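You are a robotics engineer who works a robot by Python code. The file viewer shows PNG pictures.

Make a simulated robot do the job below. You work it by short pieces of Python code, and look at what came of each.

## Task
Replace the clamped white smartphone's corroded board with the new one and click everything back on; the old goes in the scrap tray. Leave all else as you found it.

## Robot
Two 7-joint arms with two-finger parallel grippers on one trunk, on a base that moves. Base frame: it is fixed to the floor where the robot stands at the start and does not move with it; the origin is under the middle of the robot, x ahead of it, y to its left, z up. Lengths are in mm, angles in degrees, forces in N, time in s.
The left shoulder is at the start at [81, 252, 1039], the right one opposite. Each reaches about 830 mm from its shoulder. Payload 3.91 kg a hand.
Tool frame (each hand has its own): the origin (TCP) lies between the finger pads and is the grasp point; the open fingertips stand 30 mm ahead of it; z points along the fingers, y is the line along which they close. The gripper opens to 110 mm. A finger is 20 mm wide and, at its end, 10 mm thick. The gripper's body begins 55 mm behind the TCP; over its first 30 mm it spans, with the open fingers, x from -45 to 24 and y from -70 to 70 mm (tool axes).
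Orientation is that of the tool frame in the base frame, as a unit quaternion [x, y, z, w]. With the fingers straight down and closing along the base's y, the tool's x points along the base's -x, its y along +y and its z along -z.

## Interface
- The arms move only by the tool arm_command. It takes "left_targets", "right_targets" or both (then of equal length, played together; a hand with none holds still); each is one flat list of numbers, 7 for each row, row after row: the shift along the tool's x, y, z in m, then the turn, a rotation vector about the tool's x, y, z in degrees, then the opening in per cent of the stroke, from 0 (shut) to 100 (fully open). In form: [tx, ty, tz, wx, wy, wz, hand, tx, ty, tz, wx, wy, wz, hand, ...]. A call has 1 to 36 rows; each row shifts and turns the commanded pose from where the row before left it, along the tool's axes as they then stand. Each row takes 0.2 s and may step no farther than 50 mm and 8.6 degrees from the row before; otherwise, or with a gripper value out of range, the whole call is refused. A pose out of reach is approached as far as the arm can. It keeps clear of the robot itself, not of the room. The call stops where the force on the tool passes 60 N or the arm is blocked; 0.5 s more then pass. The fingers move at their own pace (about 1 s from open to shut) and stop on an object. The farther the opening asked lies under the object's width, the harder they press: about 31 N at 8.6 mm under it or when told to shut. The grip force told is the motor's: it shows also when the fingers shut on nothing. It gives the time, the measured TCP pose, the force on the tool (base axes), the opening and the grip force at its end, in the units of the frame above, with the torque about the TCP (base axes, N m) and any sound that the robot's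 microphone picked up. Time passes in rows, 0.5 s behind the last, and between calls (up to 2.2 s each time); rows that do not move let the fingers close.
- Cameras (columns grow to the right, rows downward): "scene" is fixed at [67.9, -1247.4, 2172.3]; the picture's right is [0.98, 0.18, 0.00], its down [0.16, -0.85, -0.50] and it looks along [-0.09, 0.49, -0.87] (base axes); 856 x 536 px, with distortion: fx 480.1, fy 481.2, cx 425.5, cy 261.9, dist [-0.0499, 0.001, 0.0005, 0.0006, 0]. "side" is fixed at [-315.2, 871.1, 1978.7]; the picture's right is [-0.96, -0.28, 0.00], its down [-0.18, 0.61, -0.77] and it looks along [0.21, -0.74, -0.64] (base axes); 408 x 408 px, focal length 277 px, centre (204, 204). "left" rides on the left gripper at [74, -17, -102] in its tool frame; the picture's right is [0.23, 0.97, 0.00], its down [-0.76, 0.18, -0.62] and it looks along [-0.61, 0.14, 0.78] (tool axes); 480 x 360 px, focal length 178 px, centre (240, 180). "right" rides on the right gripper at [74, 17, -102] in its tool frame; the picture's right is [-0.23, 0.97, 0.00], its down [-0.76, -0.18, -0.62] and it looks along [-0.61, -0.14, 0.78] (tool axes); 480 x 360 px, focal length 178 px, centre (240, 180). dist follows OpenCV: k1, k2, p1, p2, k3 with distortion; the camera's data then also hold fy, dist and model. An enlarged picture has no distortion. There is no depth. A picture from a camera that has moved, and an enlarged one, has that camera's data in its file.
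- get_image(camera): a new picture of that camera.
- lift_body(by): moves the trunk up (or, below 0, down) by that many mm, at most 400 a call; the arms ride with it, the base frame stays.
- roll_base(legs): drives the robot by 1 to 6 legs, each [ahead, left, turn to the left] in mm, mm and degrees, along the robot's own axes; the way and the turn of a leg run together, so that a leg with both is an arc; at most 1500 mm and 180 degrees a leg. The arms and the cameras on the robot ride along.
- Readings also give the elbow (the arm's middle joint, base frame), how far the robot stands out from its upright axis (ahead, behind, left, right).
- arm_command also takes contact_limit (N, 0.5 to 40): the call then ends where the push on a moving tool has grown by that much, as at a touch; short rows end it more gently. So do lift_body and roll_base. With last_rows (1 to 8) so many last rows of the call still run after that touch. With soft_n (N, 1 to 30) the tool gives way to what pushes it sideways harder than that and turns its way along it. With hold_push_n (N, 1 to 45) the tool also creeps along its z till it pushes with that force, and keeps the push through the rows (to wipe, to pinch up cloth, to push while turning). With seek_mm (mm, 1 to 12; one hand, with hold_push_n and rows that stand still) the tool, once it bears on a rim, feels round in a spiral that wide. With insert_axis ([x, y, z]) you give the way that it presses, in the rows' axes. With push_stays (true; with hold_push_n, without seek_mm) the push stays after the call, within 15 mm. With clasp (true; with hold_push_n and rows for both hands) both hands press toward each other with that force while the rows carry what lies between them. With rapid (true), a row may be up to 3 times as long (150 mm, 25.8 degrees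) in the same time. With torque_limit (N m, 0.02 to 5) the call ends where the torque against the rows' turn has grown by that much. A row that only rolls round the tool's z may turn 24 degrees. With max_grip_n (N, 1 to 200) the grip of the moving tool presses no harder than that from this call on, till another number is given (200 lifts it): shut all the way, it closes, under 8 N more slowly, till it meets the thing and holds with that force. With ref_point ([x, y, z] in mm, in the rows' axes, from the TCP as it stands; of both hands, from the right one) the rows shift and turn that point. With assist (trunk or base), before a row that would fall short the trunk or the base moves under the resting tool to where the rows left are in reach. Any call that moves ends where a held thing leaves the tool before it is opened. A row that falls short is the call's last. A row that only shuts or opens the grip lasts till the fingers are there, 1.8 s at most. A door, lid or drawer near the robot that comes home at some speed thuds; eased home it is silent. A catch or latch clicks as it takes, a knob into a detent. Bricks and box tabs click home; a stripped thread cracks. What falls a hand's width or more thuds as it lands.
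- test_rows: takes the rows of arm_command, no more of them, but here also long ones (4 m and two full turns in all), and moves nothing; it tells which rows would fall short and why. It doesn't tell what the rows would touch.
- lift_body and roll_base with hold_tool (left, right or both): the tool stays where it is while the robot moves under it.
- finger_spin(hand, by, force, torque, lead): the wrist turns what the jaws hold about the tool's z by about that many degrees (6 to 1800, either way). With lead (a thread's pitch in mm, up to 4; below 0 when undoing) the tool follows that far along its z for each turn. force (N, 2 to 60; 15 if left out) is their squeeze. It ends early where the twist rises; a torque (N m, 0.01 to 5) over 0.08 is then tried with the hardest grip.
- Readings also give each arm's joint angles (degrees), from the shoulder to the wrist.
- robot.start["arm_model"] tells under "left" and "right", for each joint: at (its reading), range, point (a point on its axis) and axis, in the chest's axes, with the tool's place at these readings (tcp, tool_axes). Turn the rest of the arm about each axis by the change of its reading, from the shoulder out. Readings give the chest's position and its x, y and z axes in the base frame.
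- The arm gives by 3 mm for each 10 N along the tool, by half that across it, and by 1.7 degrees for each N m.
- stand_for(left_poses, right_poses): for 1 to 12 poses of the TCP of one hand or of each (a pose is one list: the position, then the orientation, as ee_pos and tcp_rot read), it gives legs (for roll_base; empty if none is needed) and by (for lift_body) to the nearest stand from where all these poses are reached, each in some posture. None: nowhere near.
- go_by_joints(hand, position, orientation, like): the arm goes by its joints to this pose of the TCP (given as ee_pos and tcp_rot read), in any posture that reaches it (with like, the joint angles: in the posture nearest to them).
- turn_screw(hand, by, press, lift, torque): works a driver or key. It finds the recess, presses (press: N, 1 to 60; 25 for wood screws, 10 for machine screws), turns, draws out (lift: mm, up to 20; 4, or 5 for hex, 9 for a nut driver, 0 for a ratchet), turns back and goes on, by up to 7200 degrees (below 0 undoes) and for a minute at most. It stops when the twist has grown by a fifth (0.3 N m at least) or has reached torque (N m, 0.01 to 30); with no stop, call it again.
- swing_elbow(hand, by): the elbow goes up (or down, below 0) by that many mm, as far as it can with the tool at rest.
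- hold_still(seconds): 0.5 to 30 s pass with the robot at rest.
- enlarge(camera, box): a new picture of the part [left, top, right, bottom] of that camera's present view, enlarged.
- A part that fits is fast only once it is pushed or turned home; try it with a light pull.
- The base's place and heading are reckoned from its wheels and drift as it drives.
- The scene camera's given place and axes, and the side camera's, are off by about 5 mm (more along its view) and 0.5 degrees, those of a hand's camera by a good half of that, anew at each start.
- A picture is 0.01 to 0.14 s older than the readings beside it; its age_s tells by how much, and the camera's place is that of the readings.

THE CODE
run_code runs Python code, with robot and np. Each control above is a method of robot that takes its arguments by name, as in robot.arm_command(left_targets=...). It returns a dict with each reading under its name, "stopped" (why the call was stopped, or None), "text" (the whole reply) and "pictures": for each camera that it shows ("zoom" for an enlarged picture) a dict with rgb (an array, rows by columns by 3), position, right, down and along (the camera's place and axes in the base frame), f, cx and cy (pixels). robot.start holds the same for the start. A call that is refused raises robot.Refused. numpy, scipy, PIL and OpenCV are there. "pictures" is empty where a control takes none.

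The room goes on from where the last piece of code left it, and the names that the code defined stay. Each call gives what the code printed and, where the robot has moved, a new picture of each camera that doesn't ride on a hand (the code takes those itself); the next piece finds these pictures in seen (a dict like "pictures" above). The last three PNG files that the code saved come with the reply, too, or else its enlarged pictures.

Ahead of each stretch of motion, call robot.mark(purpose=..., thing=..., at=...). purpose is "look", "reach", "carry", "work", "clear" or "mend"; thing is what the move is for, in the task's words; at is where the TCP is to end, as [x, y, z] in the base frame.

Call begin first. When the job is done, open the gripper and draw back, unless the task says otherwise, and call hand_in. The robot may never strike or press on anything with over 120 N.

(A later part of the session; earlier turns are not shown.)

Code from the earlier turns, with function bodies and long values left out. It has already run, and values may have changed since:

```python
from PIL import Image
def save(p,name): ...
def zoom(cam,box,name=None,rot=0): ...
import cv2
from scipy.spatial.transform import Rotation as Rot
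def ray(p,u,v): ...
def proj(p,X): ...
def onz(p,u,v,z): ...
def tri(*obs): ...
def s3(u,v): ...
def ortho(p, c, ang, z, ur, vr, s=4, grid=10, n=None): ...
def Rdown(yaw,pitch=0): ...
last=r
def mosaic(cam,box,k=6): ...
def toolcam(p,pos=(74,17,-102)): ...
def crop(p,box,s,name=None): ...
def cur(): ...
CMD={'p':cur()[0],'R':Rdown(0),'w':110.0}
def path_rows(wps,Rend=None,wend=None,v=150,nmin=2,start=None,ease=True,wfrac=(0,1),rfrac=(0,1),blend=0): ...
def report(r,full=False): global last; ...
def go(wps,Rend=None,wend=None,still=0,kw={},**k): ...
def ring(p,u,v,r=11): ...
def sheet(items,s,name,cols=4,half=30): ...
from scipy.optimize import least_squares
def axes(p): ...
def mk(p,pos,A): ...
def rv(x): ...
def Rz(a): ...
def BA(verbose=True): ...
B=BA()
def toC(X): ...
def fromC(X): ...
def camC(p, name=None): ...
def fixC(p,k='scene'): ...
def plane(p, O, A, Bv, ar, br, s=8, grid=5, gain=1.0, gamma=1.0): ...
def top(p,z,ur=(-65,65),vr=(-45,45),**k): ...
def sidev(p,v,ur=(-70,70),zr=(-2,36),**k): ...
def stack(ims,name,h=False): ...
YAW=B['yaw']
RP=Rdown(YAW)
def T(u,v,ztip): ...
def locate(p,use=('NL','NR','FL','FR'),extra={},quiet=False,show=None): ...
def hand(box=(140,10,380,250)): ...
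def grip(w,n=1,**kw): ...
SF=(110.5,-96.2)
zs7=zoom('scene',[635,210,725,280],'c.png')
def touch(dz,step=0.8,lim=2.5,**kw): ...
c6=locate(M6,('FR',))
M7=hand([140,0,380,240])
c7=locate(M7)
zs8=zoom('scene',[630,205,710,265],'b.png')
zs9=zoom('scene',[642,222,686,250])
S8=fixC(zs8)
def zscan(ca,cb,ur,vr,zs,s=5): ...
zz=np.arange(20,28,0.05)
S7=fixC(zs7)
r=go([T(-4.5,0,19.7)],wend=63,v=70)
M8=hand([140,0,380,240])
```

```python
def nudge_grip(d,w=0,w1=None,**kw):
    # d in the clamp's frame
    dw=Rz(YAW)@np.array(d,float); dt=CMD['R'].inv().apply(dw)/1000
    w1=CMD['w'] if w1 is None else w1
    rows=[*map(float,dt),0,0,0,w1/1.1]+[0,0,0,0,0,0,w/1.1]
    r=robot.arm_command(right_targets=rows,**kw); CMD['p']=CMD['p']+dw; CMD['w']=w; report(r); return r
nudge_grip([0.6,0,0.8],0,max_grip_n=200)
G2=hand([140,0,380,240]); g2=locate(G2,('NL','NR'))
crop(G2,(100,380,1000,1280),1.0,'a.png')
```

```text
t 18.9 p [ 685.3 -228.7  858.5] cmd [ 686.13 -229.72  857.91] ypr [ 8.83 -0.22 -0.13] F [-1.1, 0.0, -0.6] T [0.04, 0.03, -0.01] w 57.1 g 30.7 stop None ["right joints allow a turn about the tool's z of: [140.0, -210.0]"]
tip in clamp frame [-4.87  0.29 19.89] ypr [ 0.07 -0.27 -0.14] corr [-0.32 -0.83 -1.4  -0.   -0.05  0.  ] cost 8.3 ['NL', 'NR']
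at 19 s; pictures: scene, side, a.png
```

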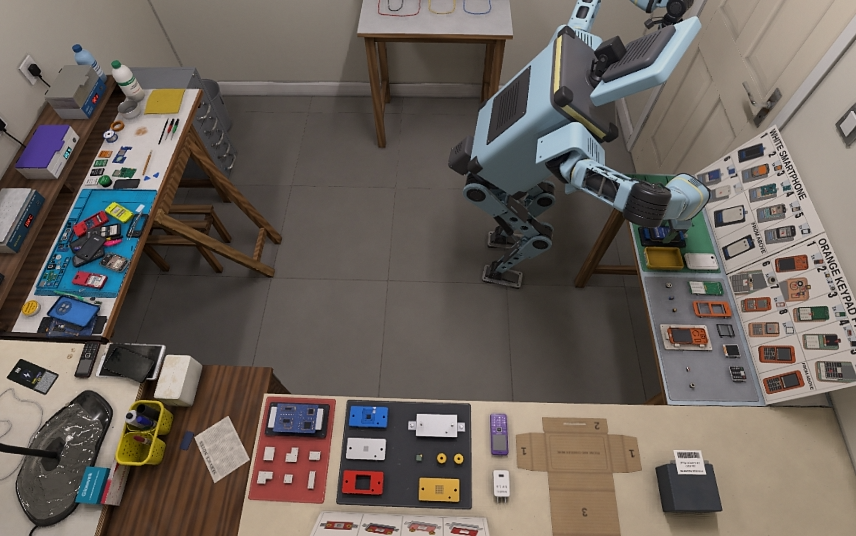

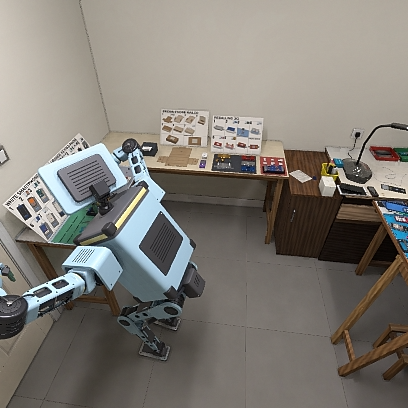

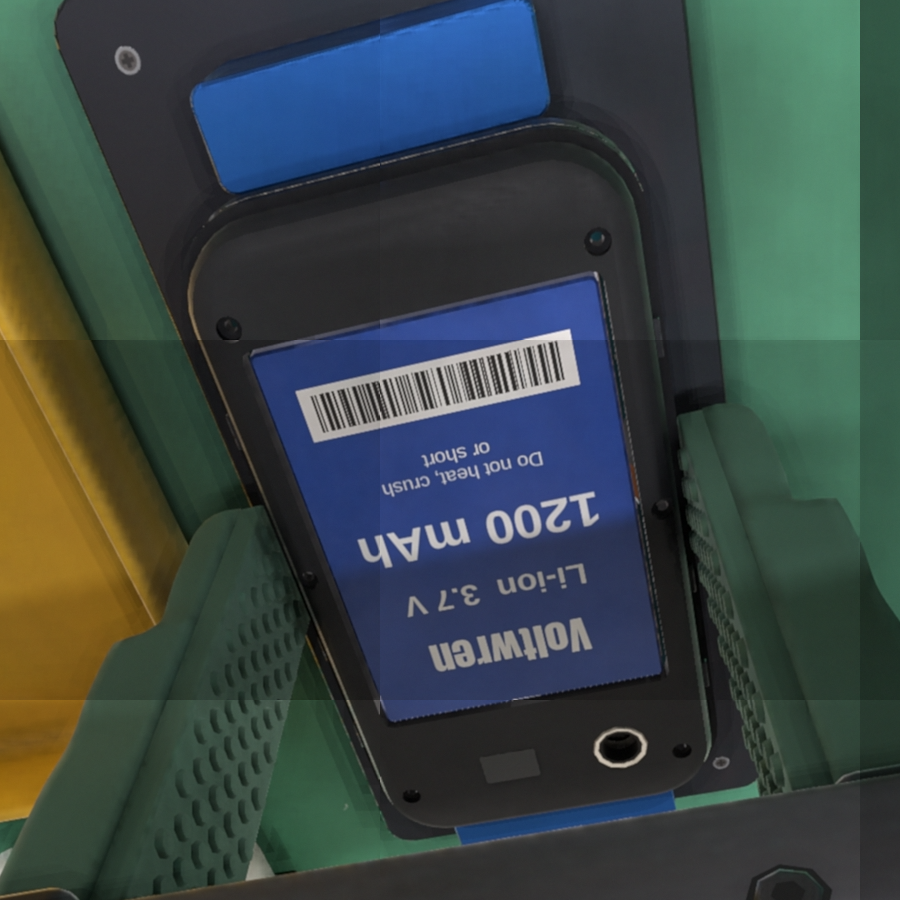

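```python
robot.mark(purpose='work',thing='mid frame: pull off',at=(CMD['p']+[0,0,14]).tolist())
FRAME={'grip':CMD['p'].copy(),'tip':g2['tip'].copy()}
r=go([CMD['p']+[0,0,14]],v=18,kw={'contact_limit':25})
M9=hand([140,0,380,240]); c9=locate(M9,('NL','NR')); 
crop(M9,(100,380,1000,1280),1.3,'a.png')
zs11=zoom('scene',[630,205,710,265],'b.png')
```

```text
t 20.6 p [ 685.6 -229.8  873.2] cmd [ 686.13 -229.72  871.91] ypr [ 8.83 -0.22 -0.13] F [-0.1, 0.3, -0.1] T [0.02, 0.01, 0.0] w 57.1 g 31.1 stop None ["right joints allow a turn about the tool's z of: [140.0, -210.0]", 'heard: pop']
tip in clamp frame [-4.35  0.27 35.26] ypr [ 0.07 -0.25 -0.11] corr [-0.1   0.31 -0.73  0.03 -0.03 -0.  ] cost 2.1 ['NL', 'NR']
at 21 s; pictures: scene, side, a.png, b.png
```

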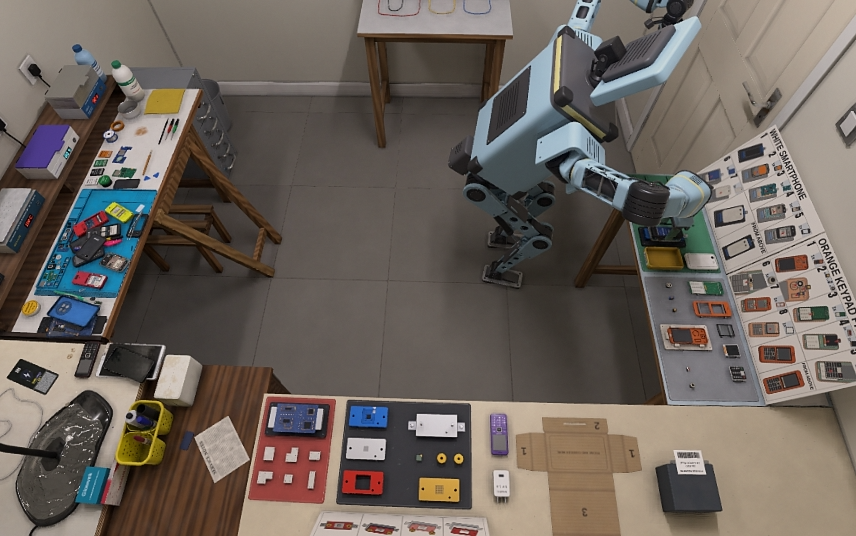

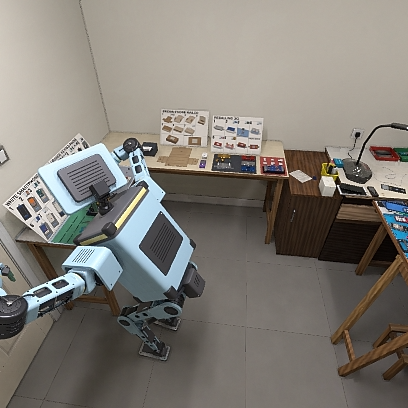

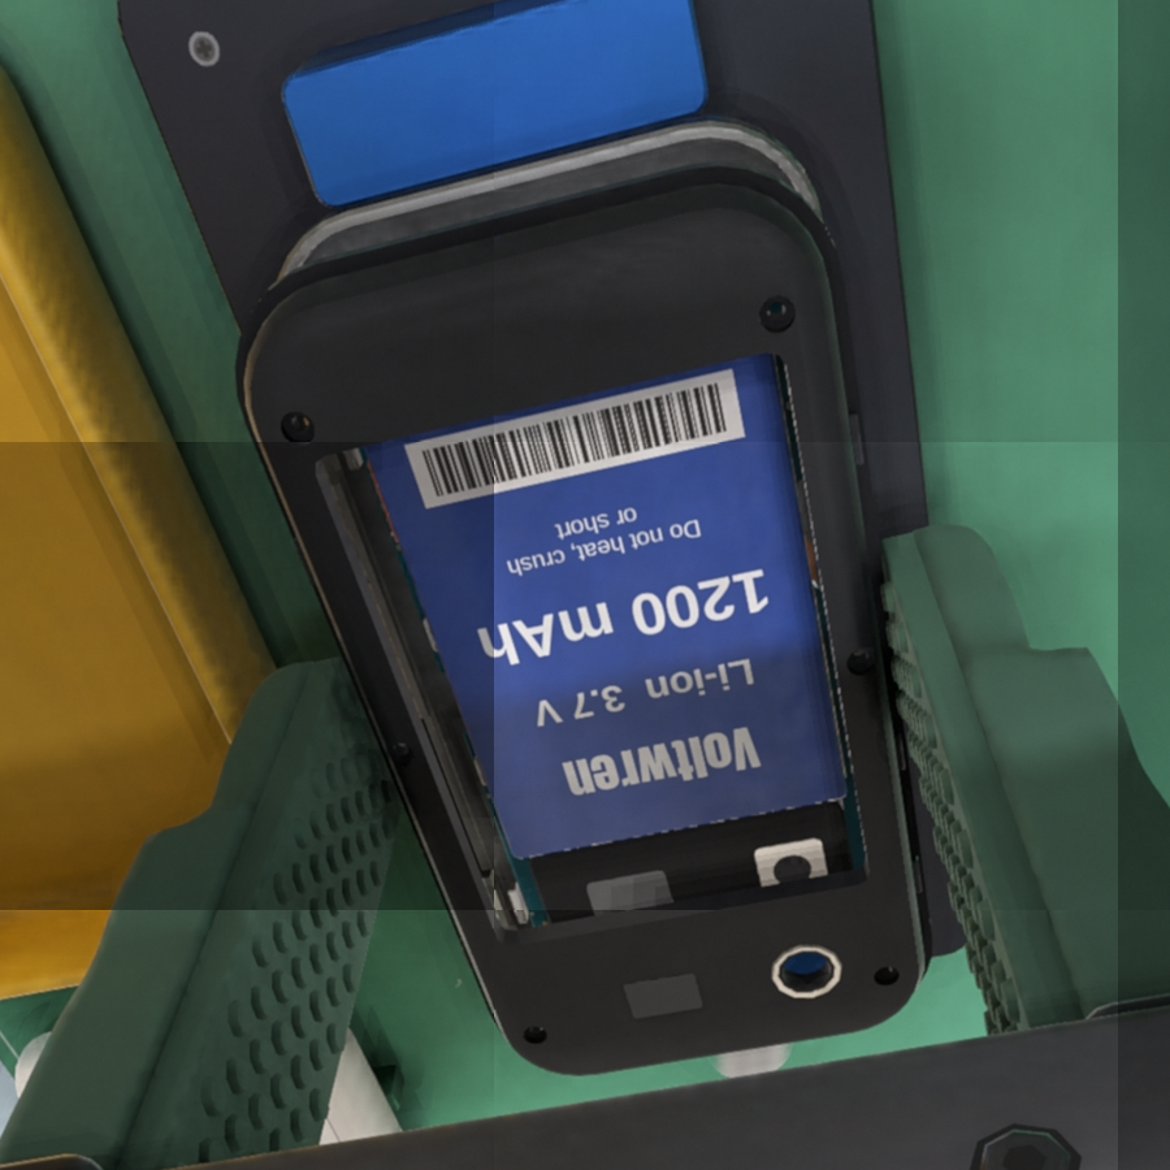

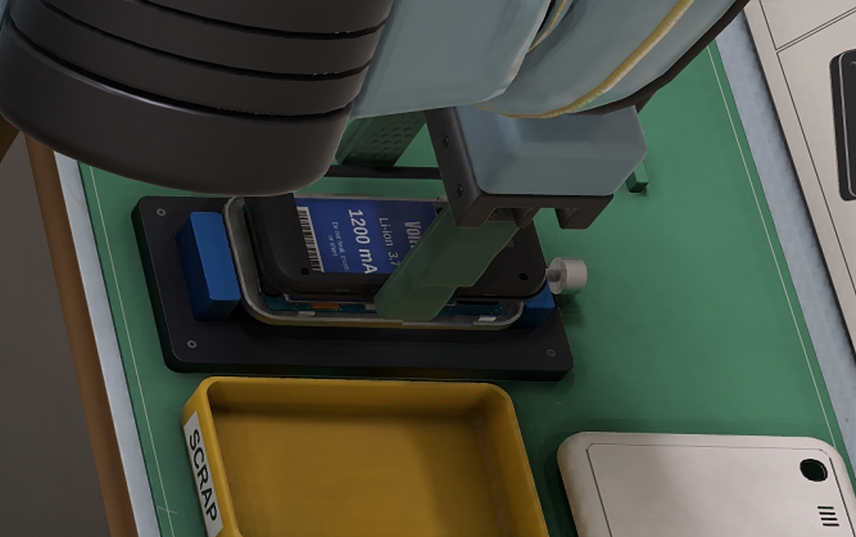

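```python
SC=(99.5-4.9,237.5)
robot.mark(purpose='carry',thing='mid frame',at=T(*SC,0).tolist())
r=go([T(-2,10,48),T(SC[0]-3,SC[1]-8,40),T(*SC,7)],v=180,blend=30)
M10=hand([60,0,380,240]); c10=camC(M10); save(M10,'a.png'); print(c10['tC'])
top(c10,-1.5,(30,170),(195,285),s=8).save('b.png')
zs12=zoom('scene',[630,205,710,265],'c.png')
```

```text
t 22.9 p [727.7 -56.  880.4] cmd [747.3   20.02 844.41] ypr [ 8.72 -0.11 -0.01] F [0.4, -0.1, -0.1] T [-0.02, 0.0, -0.01] w 57.1 g 31.1 stop None ['right hand out of reach, approached as far as the arm can: row 8 (row 8: joint 2 at its end (1 is at the shoulder); short by 5.0 mm and 0.0 degrees)', "right joints allow a turn about the tool's z of: [110.0, -230.0]"]
[ 63.65 165.36  73.19]
at 23 s; pictures: scene, side, a.png, b.png, c.png
```

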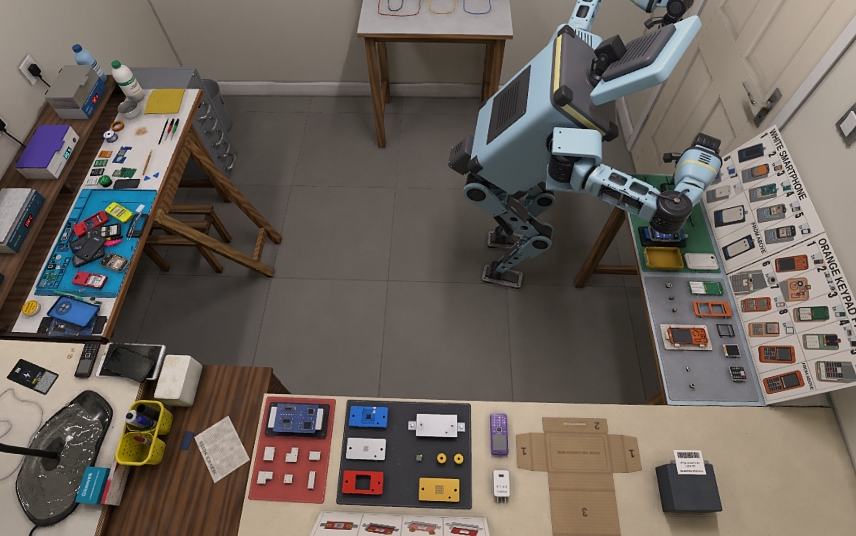

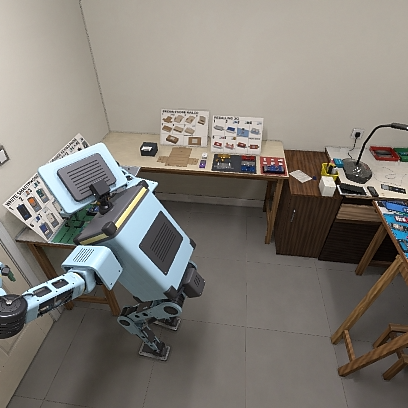

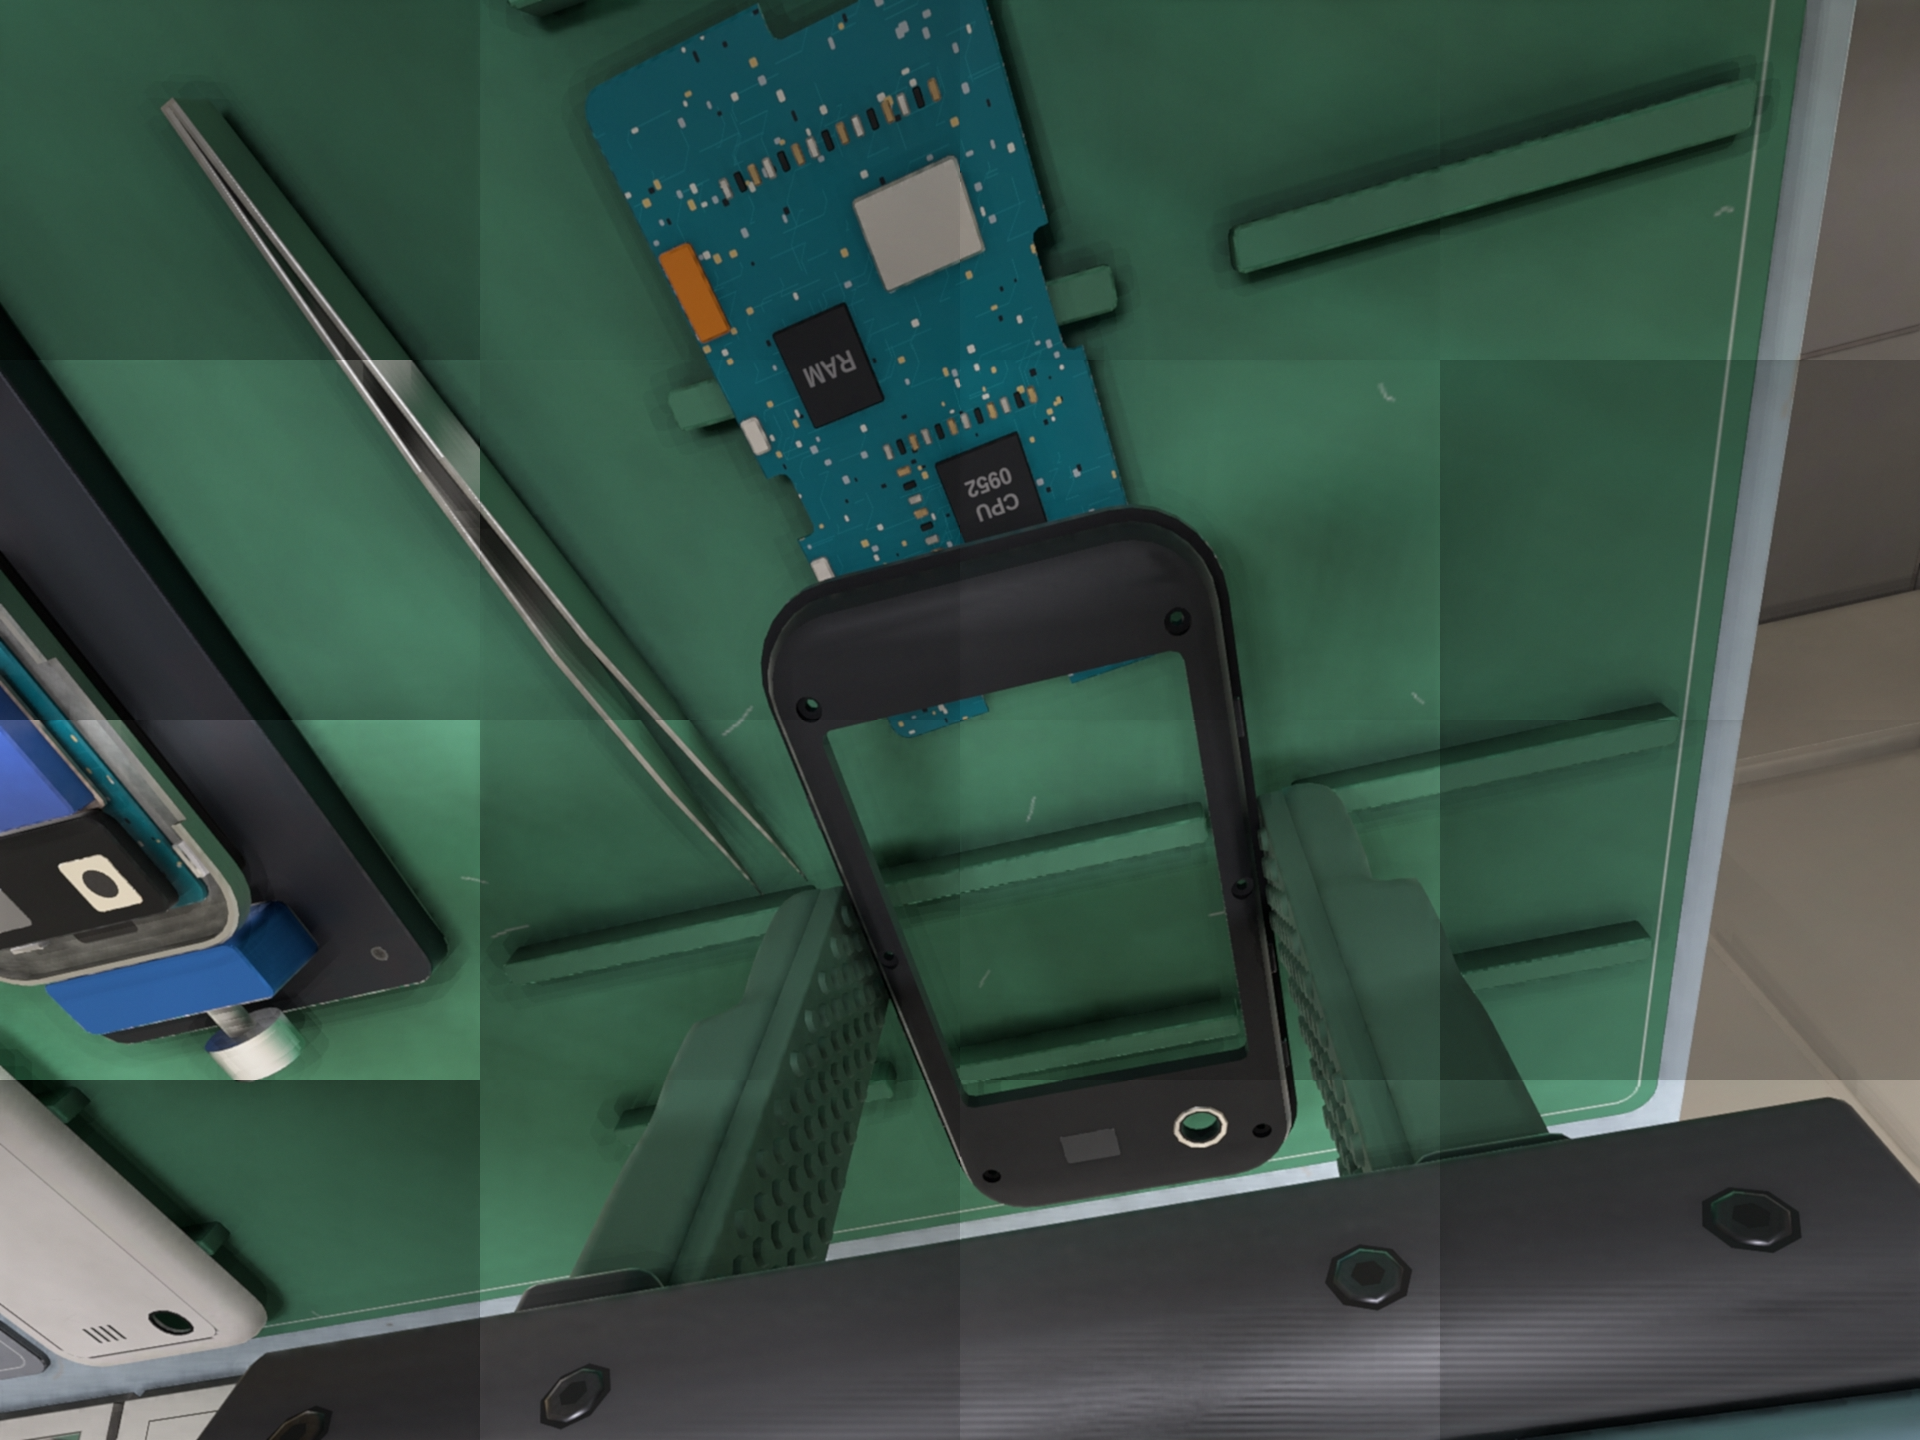

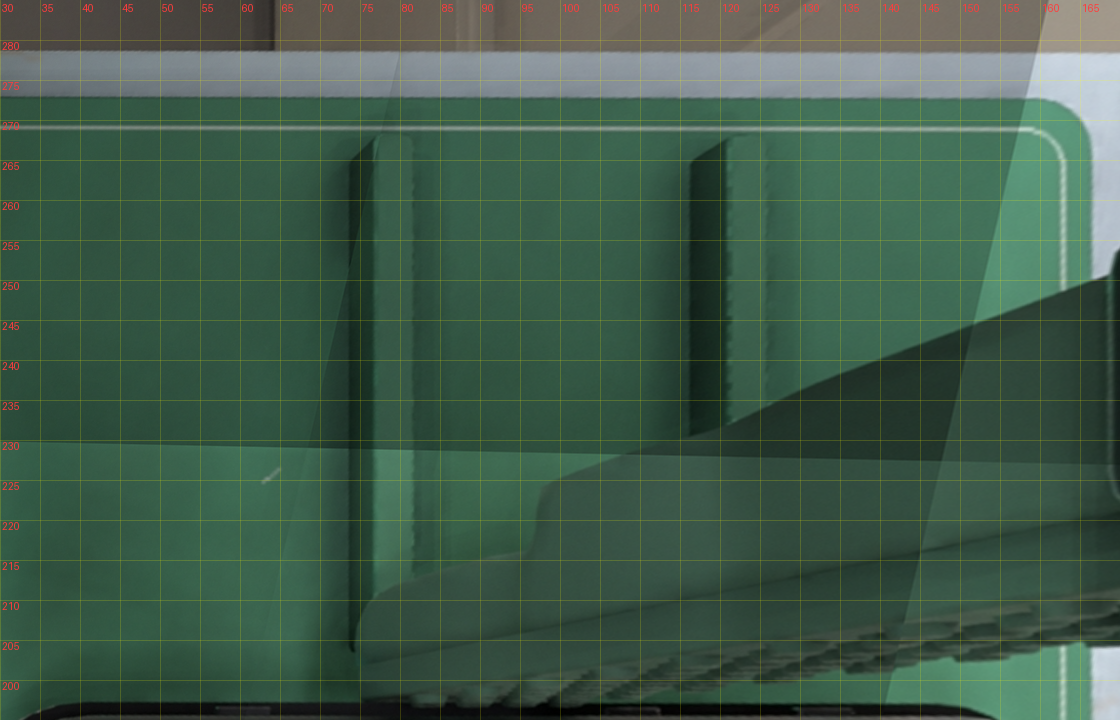

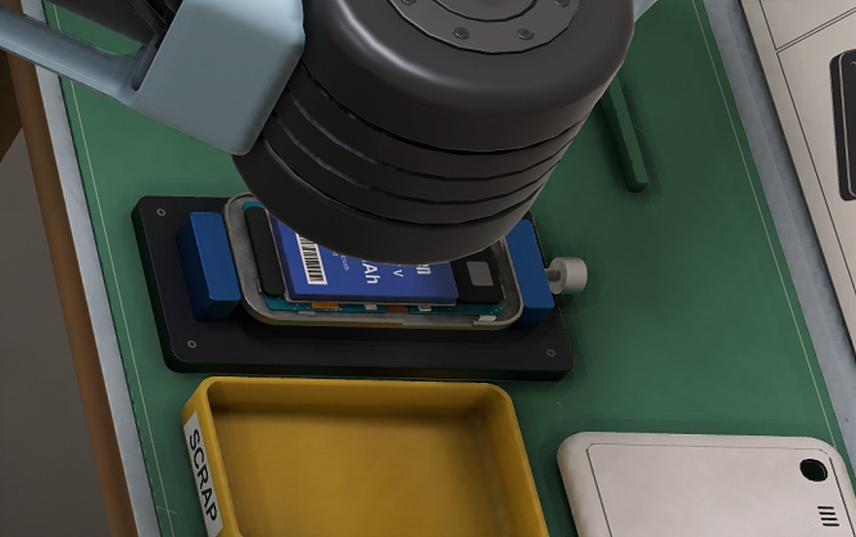

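```python
print(last['text'])
pnow,Rnow=cur()
def test(wps,Rend=None,start=None,**k):
    rows,p,R,w=path_rows(wps,Rend,start=start,**k)
    r=robot.test_rows(right_targets=rows); print(r['text']); return r
test([T(100,157.5,30),T(100,157.5,0)],start=(pnow,RP),blend=20)
test([T(5,161,30),T(5,161,-5)],Rdown(YAW+3,9),start=(pnow,RP),blend=20)
test([T(100,82,30),T(100,82,0)],start=(pnow,RP),blend=20)
test([T(-25,237,30),T(-25,237,0)],start=(pnow,RP),blend=20)
```

```text
t: 22.9
left_ee_pos: [645.5, 483.1, 1015.3]
left_tcp_rot: [0.0, 1.0, 0.0, 0.001]
left_wrist_force: [0.8, -0.5, 0.0]
left_ft_torque: [0.03, -0.01, 0.0]
left_width: 110.1
left_grip_force: 0.1
left_joint angles: [18.7, 115.5, 27.8, 112.0, 117.0, -90.8, 31.7]
left_elbow: [371.2, 619.1, 1187.2]
right_ee_pos: [727.7, -56.0, 880.4]
right_tcp_rot: [-0.076, 0.997, 0.0, 0.001]
right_wrist_force: [0.4, -0.1, -0.1]
right_ft_torque: [-0.02, 0.0, -0.01]
right_width: 57.1
right_grip_force: 31.1
right_joint angles: [-51.4, 146.7, 88.1, 104.3, 94.3, -89.9, 62.2]
right_elbow: [598.7, -333.0, 1068.7]
right hand out of reach, approached as far as the arm can: row 8 (row 8: joint 2 at its end (1 is at the shoulder); short by 5.0 mm and 0.0 degrees)
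right joints allow a turn about the tool's z of: [110.0, -230.0]
trunk travel left (down, up): [-301.0, 213.0]
robot x, y, heading: [224.0, 72.5, -0.0]
stands out: [549.0, 315.0, 625.0, 472.0]
chest position: [287.6, 74.8, 1053.7]
chest axes: [[0.835, 0.0, -0.5502], [0.0001, 1.0, 0.0001], [0.5502, -0.0002, 0.835]]
right hand would fall short: row 1, 2, 3 (row 1: joint 2 at its end (1 is at the shoulder); short by 7.0 mm and 0.0 degrees; another posture of the arm reaches the last pose; with assist the robot looks for a place from which the rows are in reach)
every row is in reach
every row is in reach
right hand would fall short: row 2, 3, 4, 5, 6 (row 2: joint 2 at its end (1 is at the shoulder); short by 9.0 mm and 0.0 degrees; another posture of the arm reaches the last pose; with assist the robot looks for a place from which the rows are in reach)
at 23 s; pictures: scene, side
```

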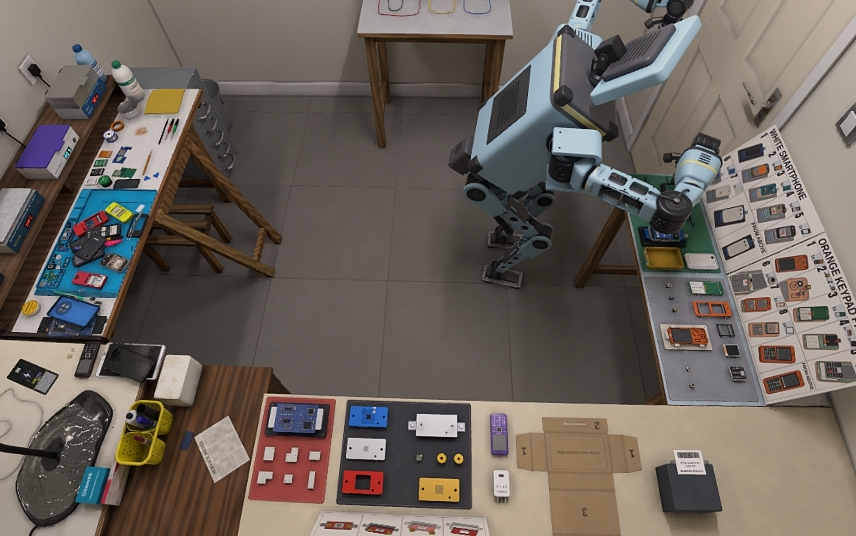

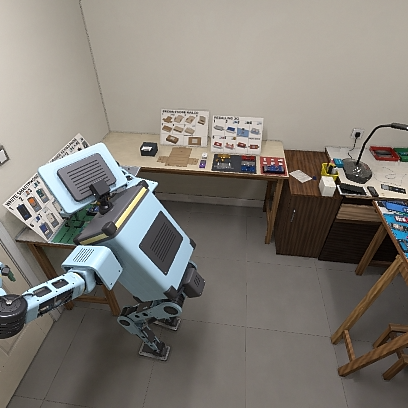

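```python
AM=robot.start['arm_model']['right']
def fk(q,chest,Rc):
    R=np.eye(3);t=np.zeros(3)
    for i in range(7):
        a=np.array(AM['axis'][i]);p=np.array(AM['point'][i]);Ri=rv(a/np.linalg.norm(a)*(q[i]-AM['at'][i]))
        t=t+R@(p-Ri@p);R=R@Ri
    return chest+Rc@(R@np.array(AM['tcp'])+t),Rc@R@np.array(AM['tool_axes']).T
chest=np.array(last['chest position']);Rc=np.array(last['chest axes']).T
q0=np.array(last['right_joint angles']);print(fk(q0,chest,Rc)[0],pnow)
lo,hi=np.array(AM['range']).T
from scipy.optimize import minimize
def margin(P,R,ch,Rcc):
    def eq(x):
        p,Rr=fk(x[:7],ch,Rcc);return np.r_[(p-P)/10,Rot.from_matrix(Rr@R.as_matrix().T).as_rotvec(degrees=True)]
    s=minimize(lambda x:-x[7],np.r_[q0-[0,5,10,0,0,0,0],0],constraints=[{'type':'eq','fun':eq},{'type':'ineq','fun':lambda x:np.r_[x[:7]-lo-x[7],hi-x[:7]-x[7]]}],method='SLSQP',options={'maxiter':200})
    return round(s.x[7],1) if s.success else None
base=np.array([224,72.5,0])
tg={'C':T(95,237,20),'B':T(100,157,20),'A':T(100,82,20),'new':T(5,161,10),'ph':T(0,0,20),'F':T(110,-96,10),'tray':T(-20,-90,10)}
for dx,dy,da in [(0,0,0),(0,80,0),(0,120,0),(20,120,0),(0,60,9),(0,90,9),(0,40,15)]:
    ch=base+[dx,dy,0]+Rz(da)@(chest-base)
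    print((dx,dy,da),{k:margin(v,RP,ch,Rz(da)@Rc) for k,v in tg.items()})
```

```text
[726.98 -54.68 880.15] [727.7 -56.  880.4]
(0, 0, 0) {'C': np.float64(-12.7), 'B': np.float64(-2.0), 'A': np.float64(7.2), 'new': np.float64(6.3), 'ph': np.float64(27.7), 'F': np.float64(19.2), 'tray': np.float64(31.5)}
(0, 80, 0) {'C': np.float64(-0.3), 'B': np.float64(9.2), 'A': np.float64(16.6), 'new': np.float64(19.0), 'ph': np.float64(31.9), 'F': np.float64(22.7), 'tray': np.float64(39.8)}
(0, 120, 0) {'C': np.float64(5.6), 'B': np.float64(14.2), 'A': np.float64(20.4), 'new': np.float64(22.6), 'ph': np.float64(35.3), 'F': np.float64(23.4), 'tray': np.float64(40.4)}
(20, 120, 0) {'C': np.float64(7.4), 'B': np.float64(16.4), 'A': np.float64(22.9), 'new': np.float64(18.3), 'ph': np.float64(31.1), 'F': np.float64(26.9), 'tray': np.float64(41.1)}
(0, 60, 9) {'C': np.float64(10.8), 'B': np.float64(20.7), 'A': np.float64(28.4), 'new': np.float64(14.8), 'ph': np.float64(23.5), 'F': np.float64(36.4), 'tray': np.float64(24.4)}
(0, 90, 9) {'C': np.float64(15.3), 'B': np.float64(24.5), 'A': np.float64(31.6), 'new': np.float64(14.5), 'ph': np.float64(26.0), 'F': np.float64(37.0), 'tray': np.float64(24.0)}
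(0, 40, 15) {'C': np.float64(16.8), 'B': np.float64(27.1), 'A': np.float64(32.6), 'new': np.float64(10.1), 'ph': np.float64(18.2), 'F': np.float64(40.6), 'tray': np.float64(22.3)}
at 23 s; pictures: none, as the robot has not moved
```

```python
c10=locate(M10,('FL',),extra={'cpu':(B['P']['cpu'],np.array([992,494]),2.0),'ram':(B['P']['ram'],np.array([829,366]),2.0)})
robot.mark(purpose='carry',thing='mid frame',at=T(*SC,0).tolist())
r=robot.roll_base(legs=[[0,60,9]],hold_tool='right'); report(r,True)
M11=hand([60,0,380,240]); save(M11,'a.png')
```

```text
tip in clamp frame [ 62.96 167.    42.93] ypr [-0.03 -0.09  0.05] corr [-0.98  1.48 -0.26  0.06  0.03  0.02] cost 11.8 ['FL', 'cpu', 'ram']
t 24.7 p [728.3 -50.4 878.6] cmd [747.3   20.02 844.41] ypr [ 9.18  0.01 -0.11] F [-0.4, -0.3, 0.6] T [-0.01, 0.01, 0.0] w 57.1 g 31.3 stop None []
t: 24.7
left_ee_pos: [568.3, 606.5, 1014.8]
left_tcp_rot: [-0.081, 0.997, -0.001, -0.001]
left_wrist_force: [-0.1, 0.1, -0.6]
left_ft_torque: [-0.07, -0.04, -0.01]
left_width: 110.1
left_grip_force: 0.0
left_joint angles: [18.9, 115.5, 27.9, 112.0, 117.1, -90.9, 31.6]
left_elbow: [271.4, 699.9, 1187.8]
right_ee_pos: [728.3, -50.4, 878.6]
right_tcp_rot: [-0.08, 0.997, -0.001, 0.0]
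right_wrist_force: [-0.4, -0.3, 0.6]
right_ft_torque: [-0.01, 0.01, 0.0]
right_width: 57.1
right_grip_force: 31.3
right_joint angles: [-50.3, 123.3, 87.4, 115.6, 94.2, -90.9, 59.1]
right_elbow: [584.1, -324.8, 1062.2]
trunk travel left (down, up): [-303.0, 211.0]
robot x, y, heading: [217.1, 135.3, 9.5]
stands out: [522.0, 315.0, 626.0, 580.0]
chest position: [281.8, 147.7, 1052.2]
chest axes: [[0.8233, 0.1353, -0.5513], [-0.1623, 0.9867, -0.0003], [0.544, 0.0897, 0.8343]]
at 25 s; pictures: scene, side, a.png
```

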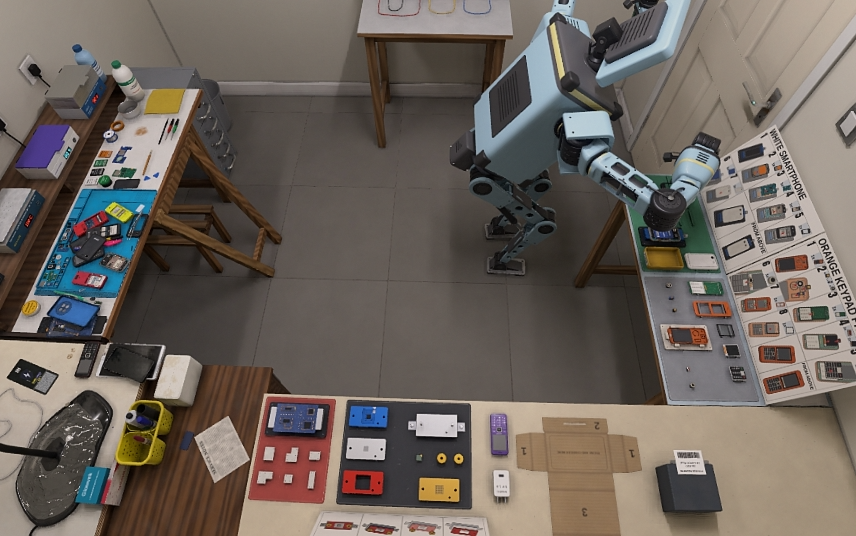

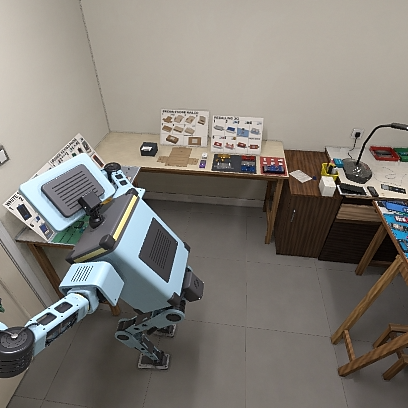

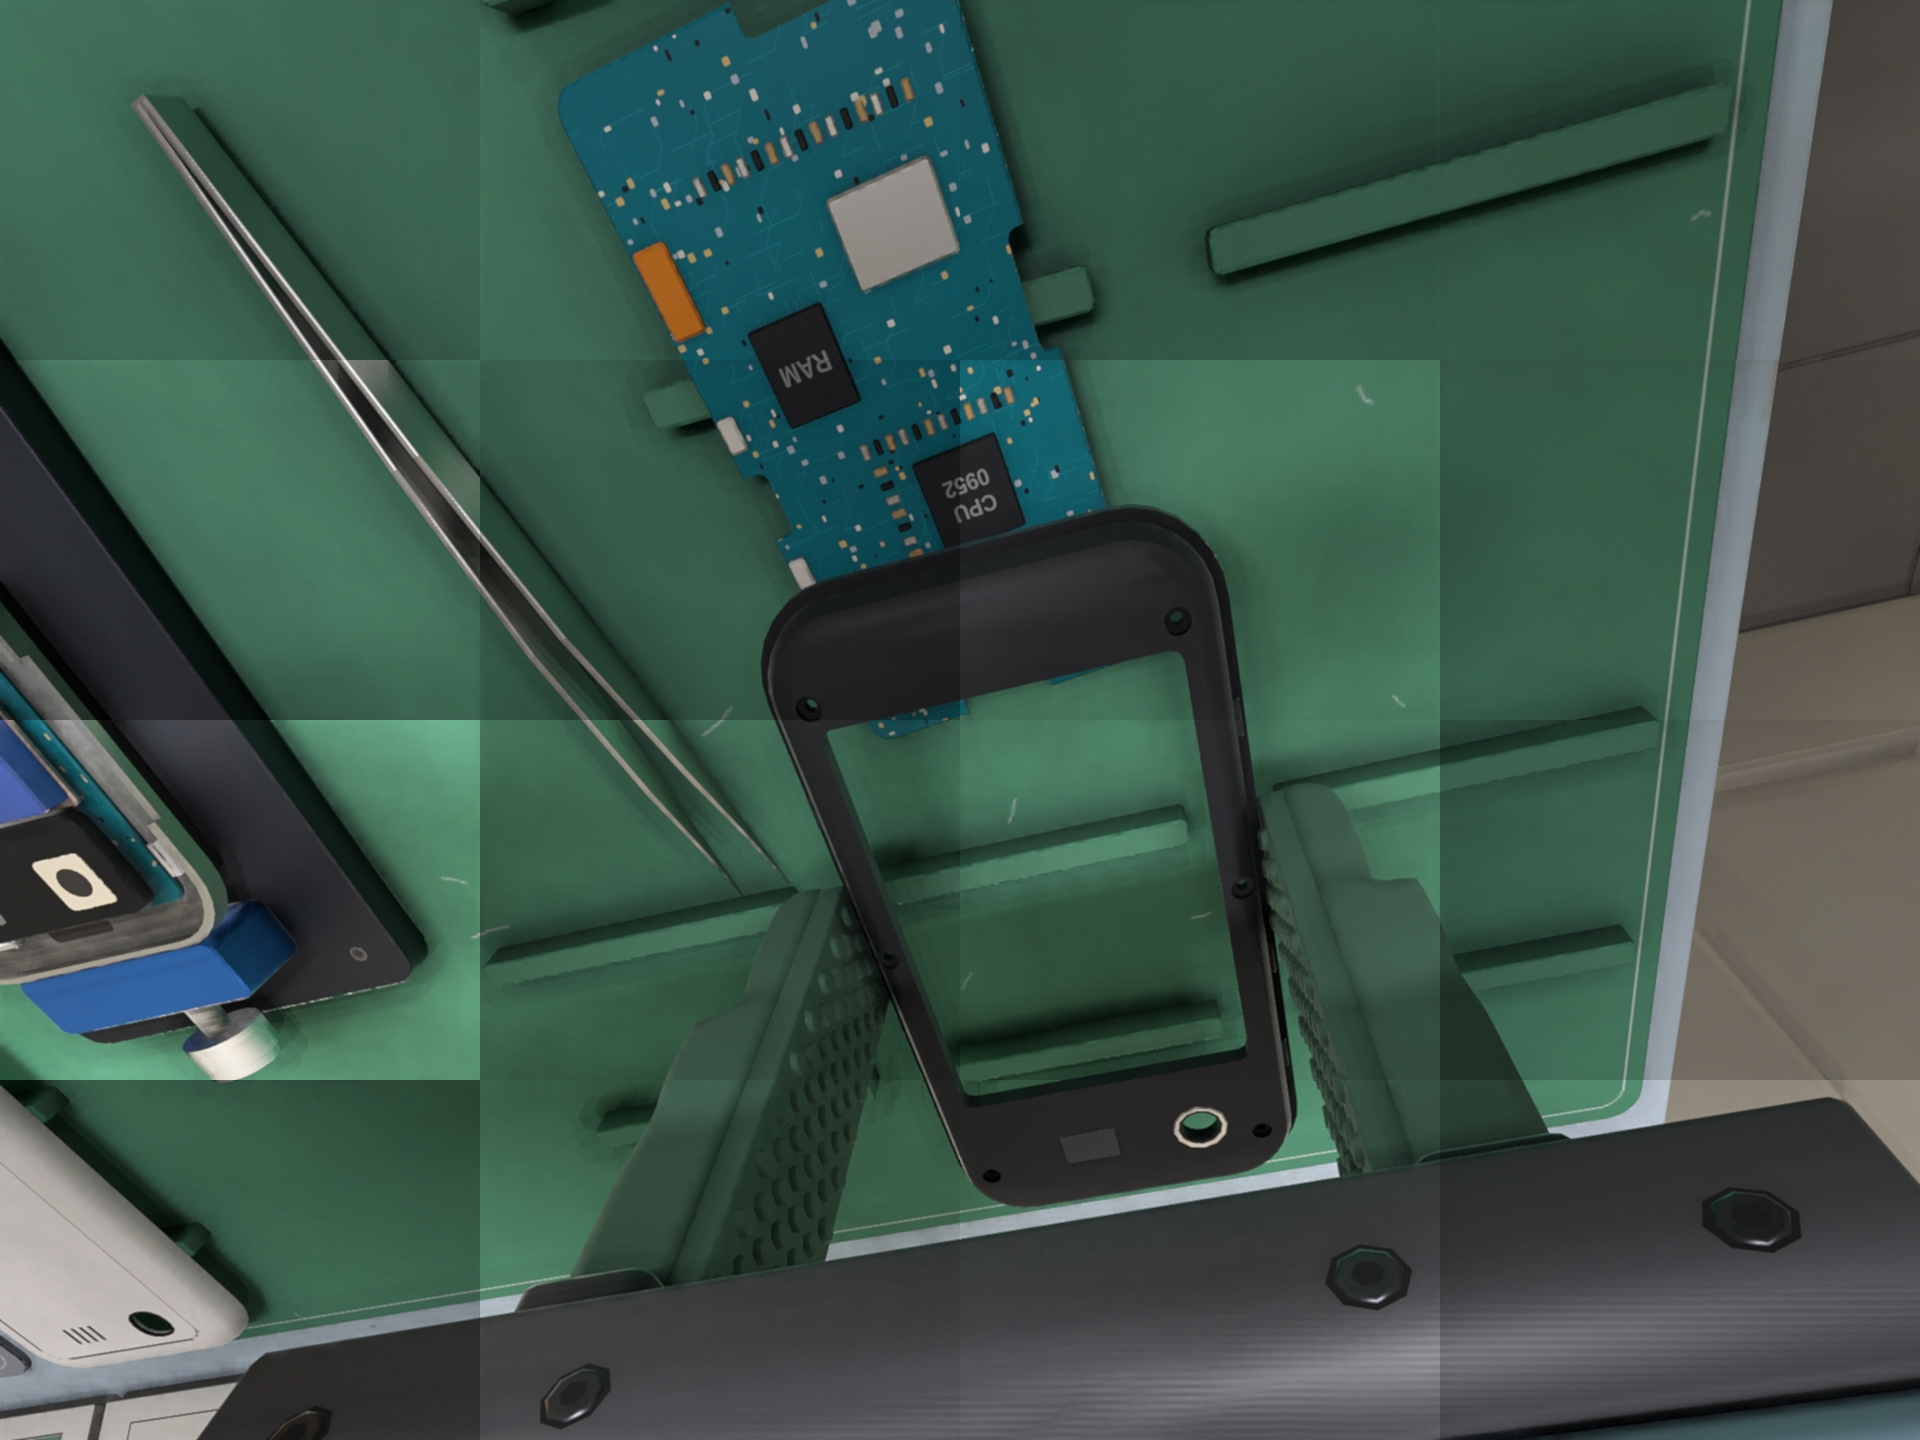

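```python
B0={'C':B['C'].copy(),'yaw':B['yaw']}
def fixC(p,k='scene'):
    e=B['fx'][k]; return mk(p,(p['position']+e[:3]-B0['C'])@Rz(B0['yaw']),Rz(B0['yaw']).T@rv(e[3:])@axes(p))
def match(pa,pb,u,v,h=22,S=45,guess=None):
    f=lambda p:cv2.GaussianBlur(p['rgb'].astype(np.float32).mean(2),(0,0),0.8)
    A=f(pa)[v-h:v+h,u-h:u+h]; gu,gv=guess or (u,v); Bq=f(pb)[max(0,gv-h-S):gv+h+S,max(0,gu-h-S):gu+h+S]
    m=cv2.matchTemplate(Bq,A,cv2.TM_CCOEFF_NORMED); y,x=np.unravel_index(m.argmax(),m.shape)
    sub=lambda a,b,c:0.5*(a-c)/(a-2*b+c)
    return np.array([max(0,gu-h-S)+h+x+sub(*m[y,x-1:x+2]),max(0,gv-h-S)+h+y+sub(*m[y-1:y+2,x])]),m.max()
ex={}
for n,(u,v,z) in {'FL':(379,953,0),'cpu':(992,494,-2.2),'ram':(829,366,0.5),'s1':(1386,393,-7.5),'s2':(1723,211,-7.5),'s3':(1417,697,-7.5),'r1':(1240,250,-1.5),'can':(953,158,2),'cam':(100,884,22)}.items():
    uv,sc_=match(M10,M11,u,v,h=16,S=35); ex[n]=(onz(c10,u,v,z),uv,0.8); print(n,ex[n][0],uv,round(sc_,2))
def relocate(p,ex):
    def cam(e):
        R=rv([0,0,e[5]])@rv([e[3],e[4],0])@p['R']; t=p['tcp']+e[:3]
        o=mk(p,toC(t+R@B['hp']),Rz(B['yaw']).T@R@B['hR']); o['tC']=toC(t); o['RC']=Rz(B['yaw']).T@R; return o
    s=least_squares(lambda e:np.concatenate([e/[10,10,0.6,0.12,0.12,2]]+[(proj(cam(e),X)-uv)/sd for X,uv,sd in ex.values()]),np.zeros(6))
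    print(s.x,2*s.cost); return cam(s.x),s.x
c11,e=relocate(M11,ex); print(c11['tC'])
```

```text
FL [66.95 30.09  0.  ] [357.97 953.18] 0.99
cpu [ 18.16 166.67  -2.2 ] [969.84 495.05] 0.96
ram [ -2.38 149.5    0.5 ] [804.86 366.02] 0.99
s1 [ 19.35 225.52  -7.5 ] [1364.72  395.76] 0.98
s2 [  8.66 270.42  -7.5 ] [1700.01  214.85] 0.99
s3 [ 65.24 228.41  -7.5 ] [1397.98  700.09] 0.99
r1 [ -2.07 206.38  -1.5 ] [1216.81  251.57] 0.98
can [-19.18 172.65   2.  ] [926.26 158.49] 0.98
cam [35.76 13.96 22.  ] [ 74.09 882.97] 1.0
[-1.27 -0.6   0.8   0.11  0.04 -0.25] 5.665545700846197
[ 63.75 170.4   72.19]
at 25 s; pictures: none, as the robot has not moved
```

```python
def reframe(t_base,tC,dyaw):
    B['yaw']=B['yaw']+dyaw; z=B['C'][2]; B['C']=np.array(t_base)-Rz(B['yaw'])@tC; B['C'][2]=z
    global YAW,RP; YAW=B['yaw']; RP=Rdown(YAW); print('C',B['C'],YAW)
reframe(M11['tcp'],c11['tC'],0.2)
CMD['p'],CMD['R']=cur(); CMD['R']=Rot.from_quat(last['right_tcp_rot'])
SC=(95.4,237.6)
rows,_,_,_=path_rows([T(SC[0]-2,SC[1]-4,32),T(*SC,7)],RP,v=130,blend=25); print(robot.test_rows(right_targets=rows)['text'])
r=go([T(SC[0]-2,SC[1]-4,32),T(*SC,7)],RP,v=130,blend=25)
M12=hand([60,0,380,240]); c12=camC(M12); print(c12['tC'])
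top(c12,-1.5,(20,170),(185,285),s=8).save('b.png')
```

```text
C [ 691.87 -228.65  807.21] 8.963006262245269
every row is in reach
t 26.2 p [748.7  21.8 845.3] cmd [749.09  20.91 844.41] ypr [ 9.18  0.12 -0.11] F [0.1, -0.4, -1.1] T [0.0, 0.02, 0.01] w 57.1 g 31.0 stop None ["right joints allow a turn about the tool's z of: [110.0, -230.0]"]
[ 95.15 238.54  38.09]
at 26 s; pictures: scene, side, b.png
```

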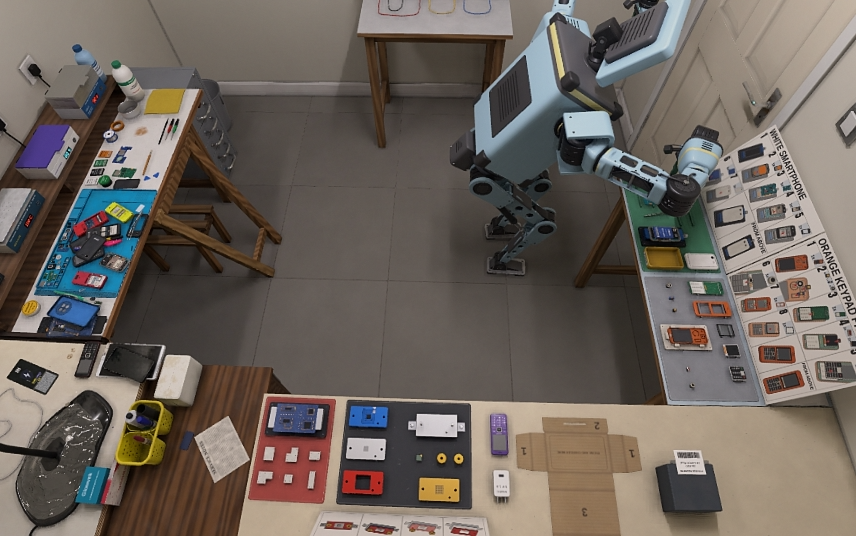

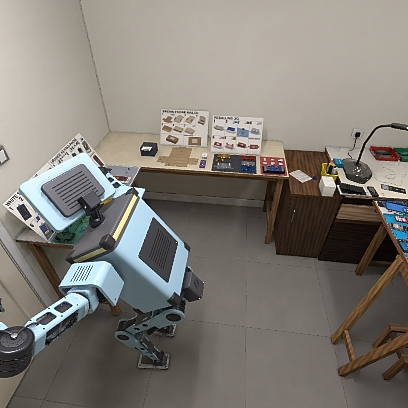

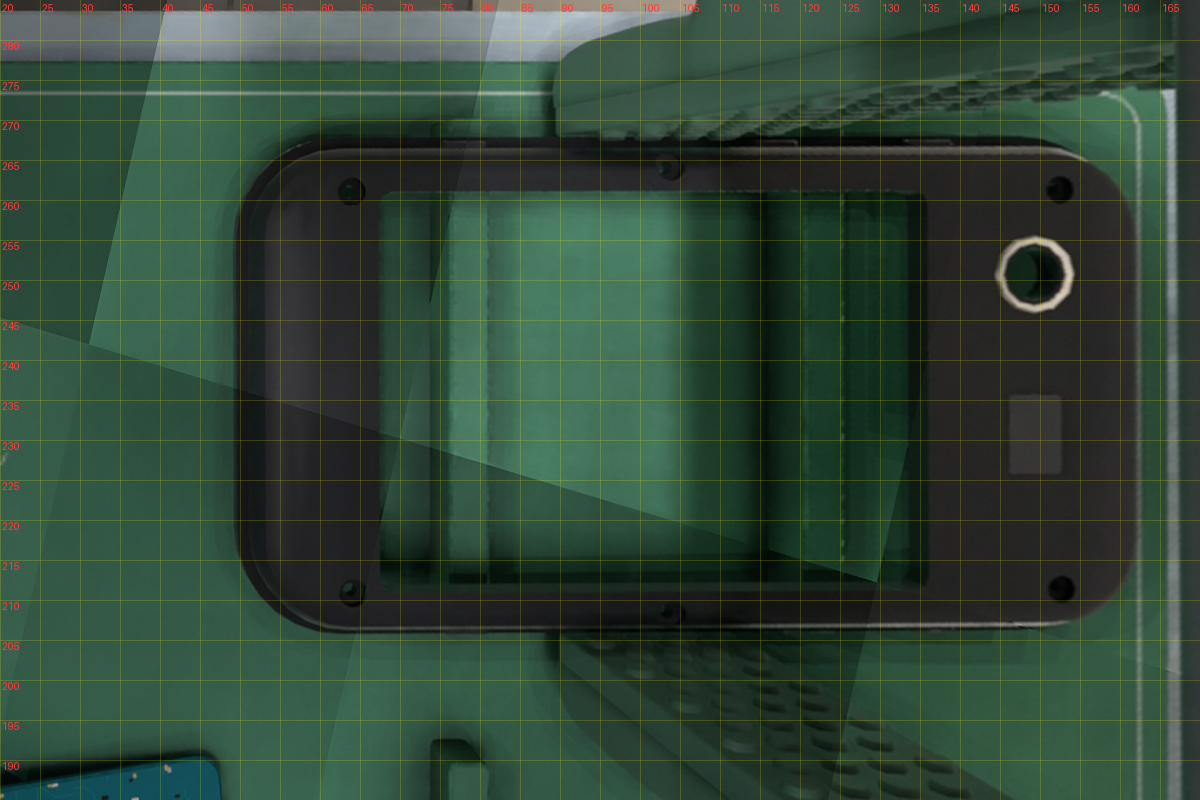

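```python
def touch(dz,step=0.8,lim=2.5,**kw):
    n=int(np.ceil(dz/step)); rows=[0,0,step/1000,0,0,0,CMD['w']/1.1]*n
    p0=CMD['p'].copy(); ax=CMD['R'].apply([0,0,1])
    r=robot.arm_command(right_targets=rows,contact_limit=lim,**kw)
    if r['stopped']: CMD['p']=p0+ax*np.dot(np.array(r['right_ee_pos'])-p0,ax)
    else: CMD['p']=p0+ax*n*step
    report(r); return r
r=touch(11,1.0,2.5)
M13=hand([60,0,380,240]); c13=camC(M13); print(c13['tC'])
zs13=zoom('scene',[630,205,710,265],'a.png'); zoom('scene',[630,165,710,215],'c.png')
top(c13,-1.5,(20,170),(185,285),s=8).save('b.png')
```

```text
t 28.4 p [748.8  20.6 839.5] cmd [749.09  20.91 839.5 ] ypr [ 9.18  0.01 -0.11] F [0.1, 0.0, 0.0] T [-0.01, 0.0, 0.01] w 57.1 g 31.1 stop stopped in row 9 (right hand): the force on the tool changed by as much as was asked; the commanded pose now lies on the row's line, as far along as the tool got ["right joints allow a turn about the tool's z of: [110.0, -230.0]", "stopped in row 9 (right hand): the force on the tool changed by as much as was asked; the commanded pose now lies on the row's line, as far along as the tool got"]
[ 95.07 237.34  32.29]
at 28 s; pictures: scene, side, a.png, c.png, b.png
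```

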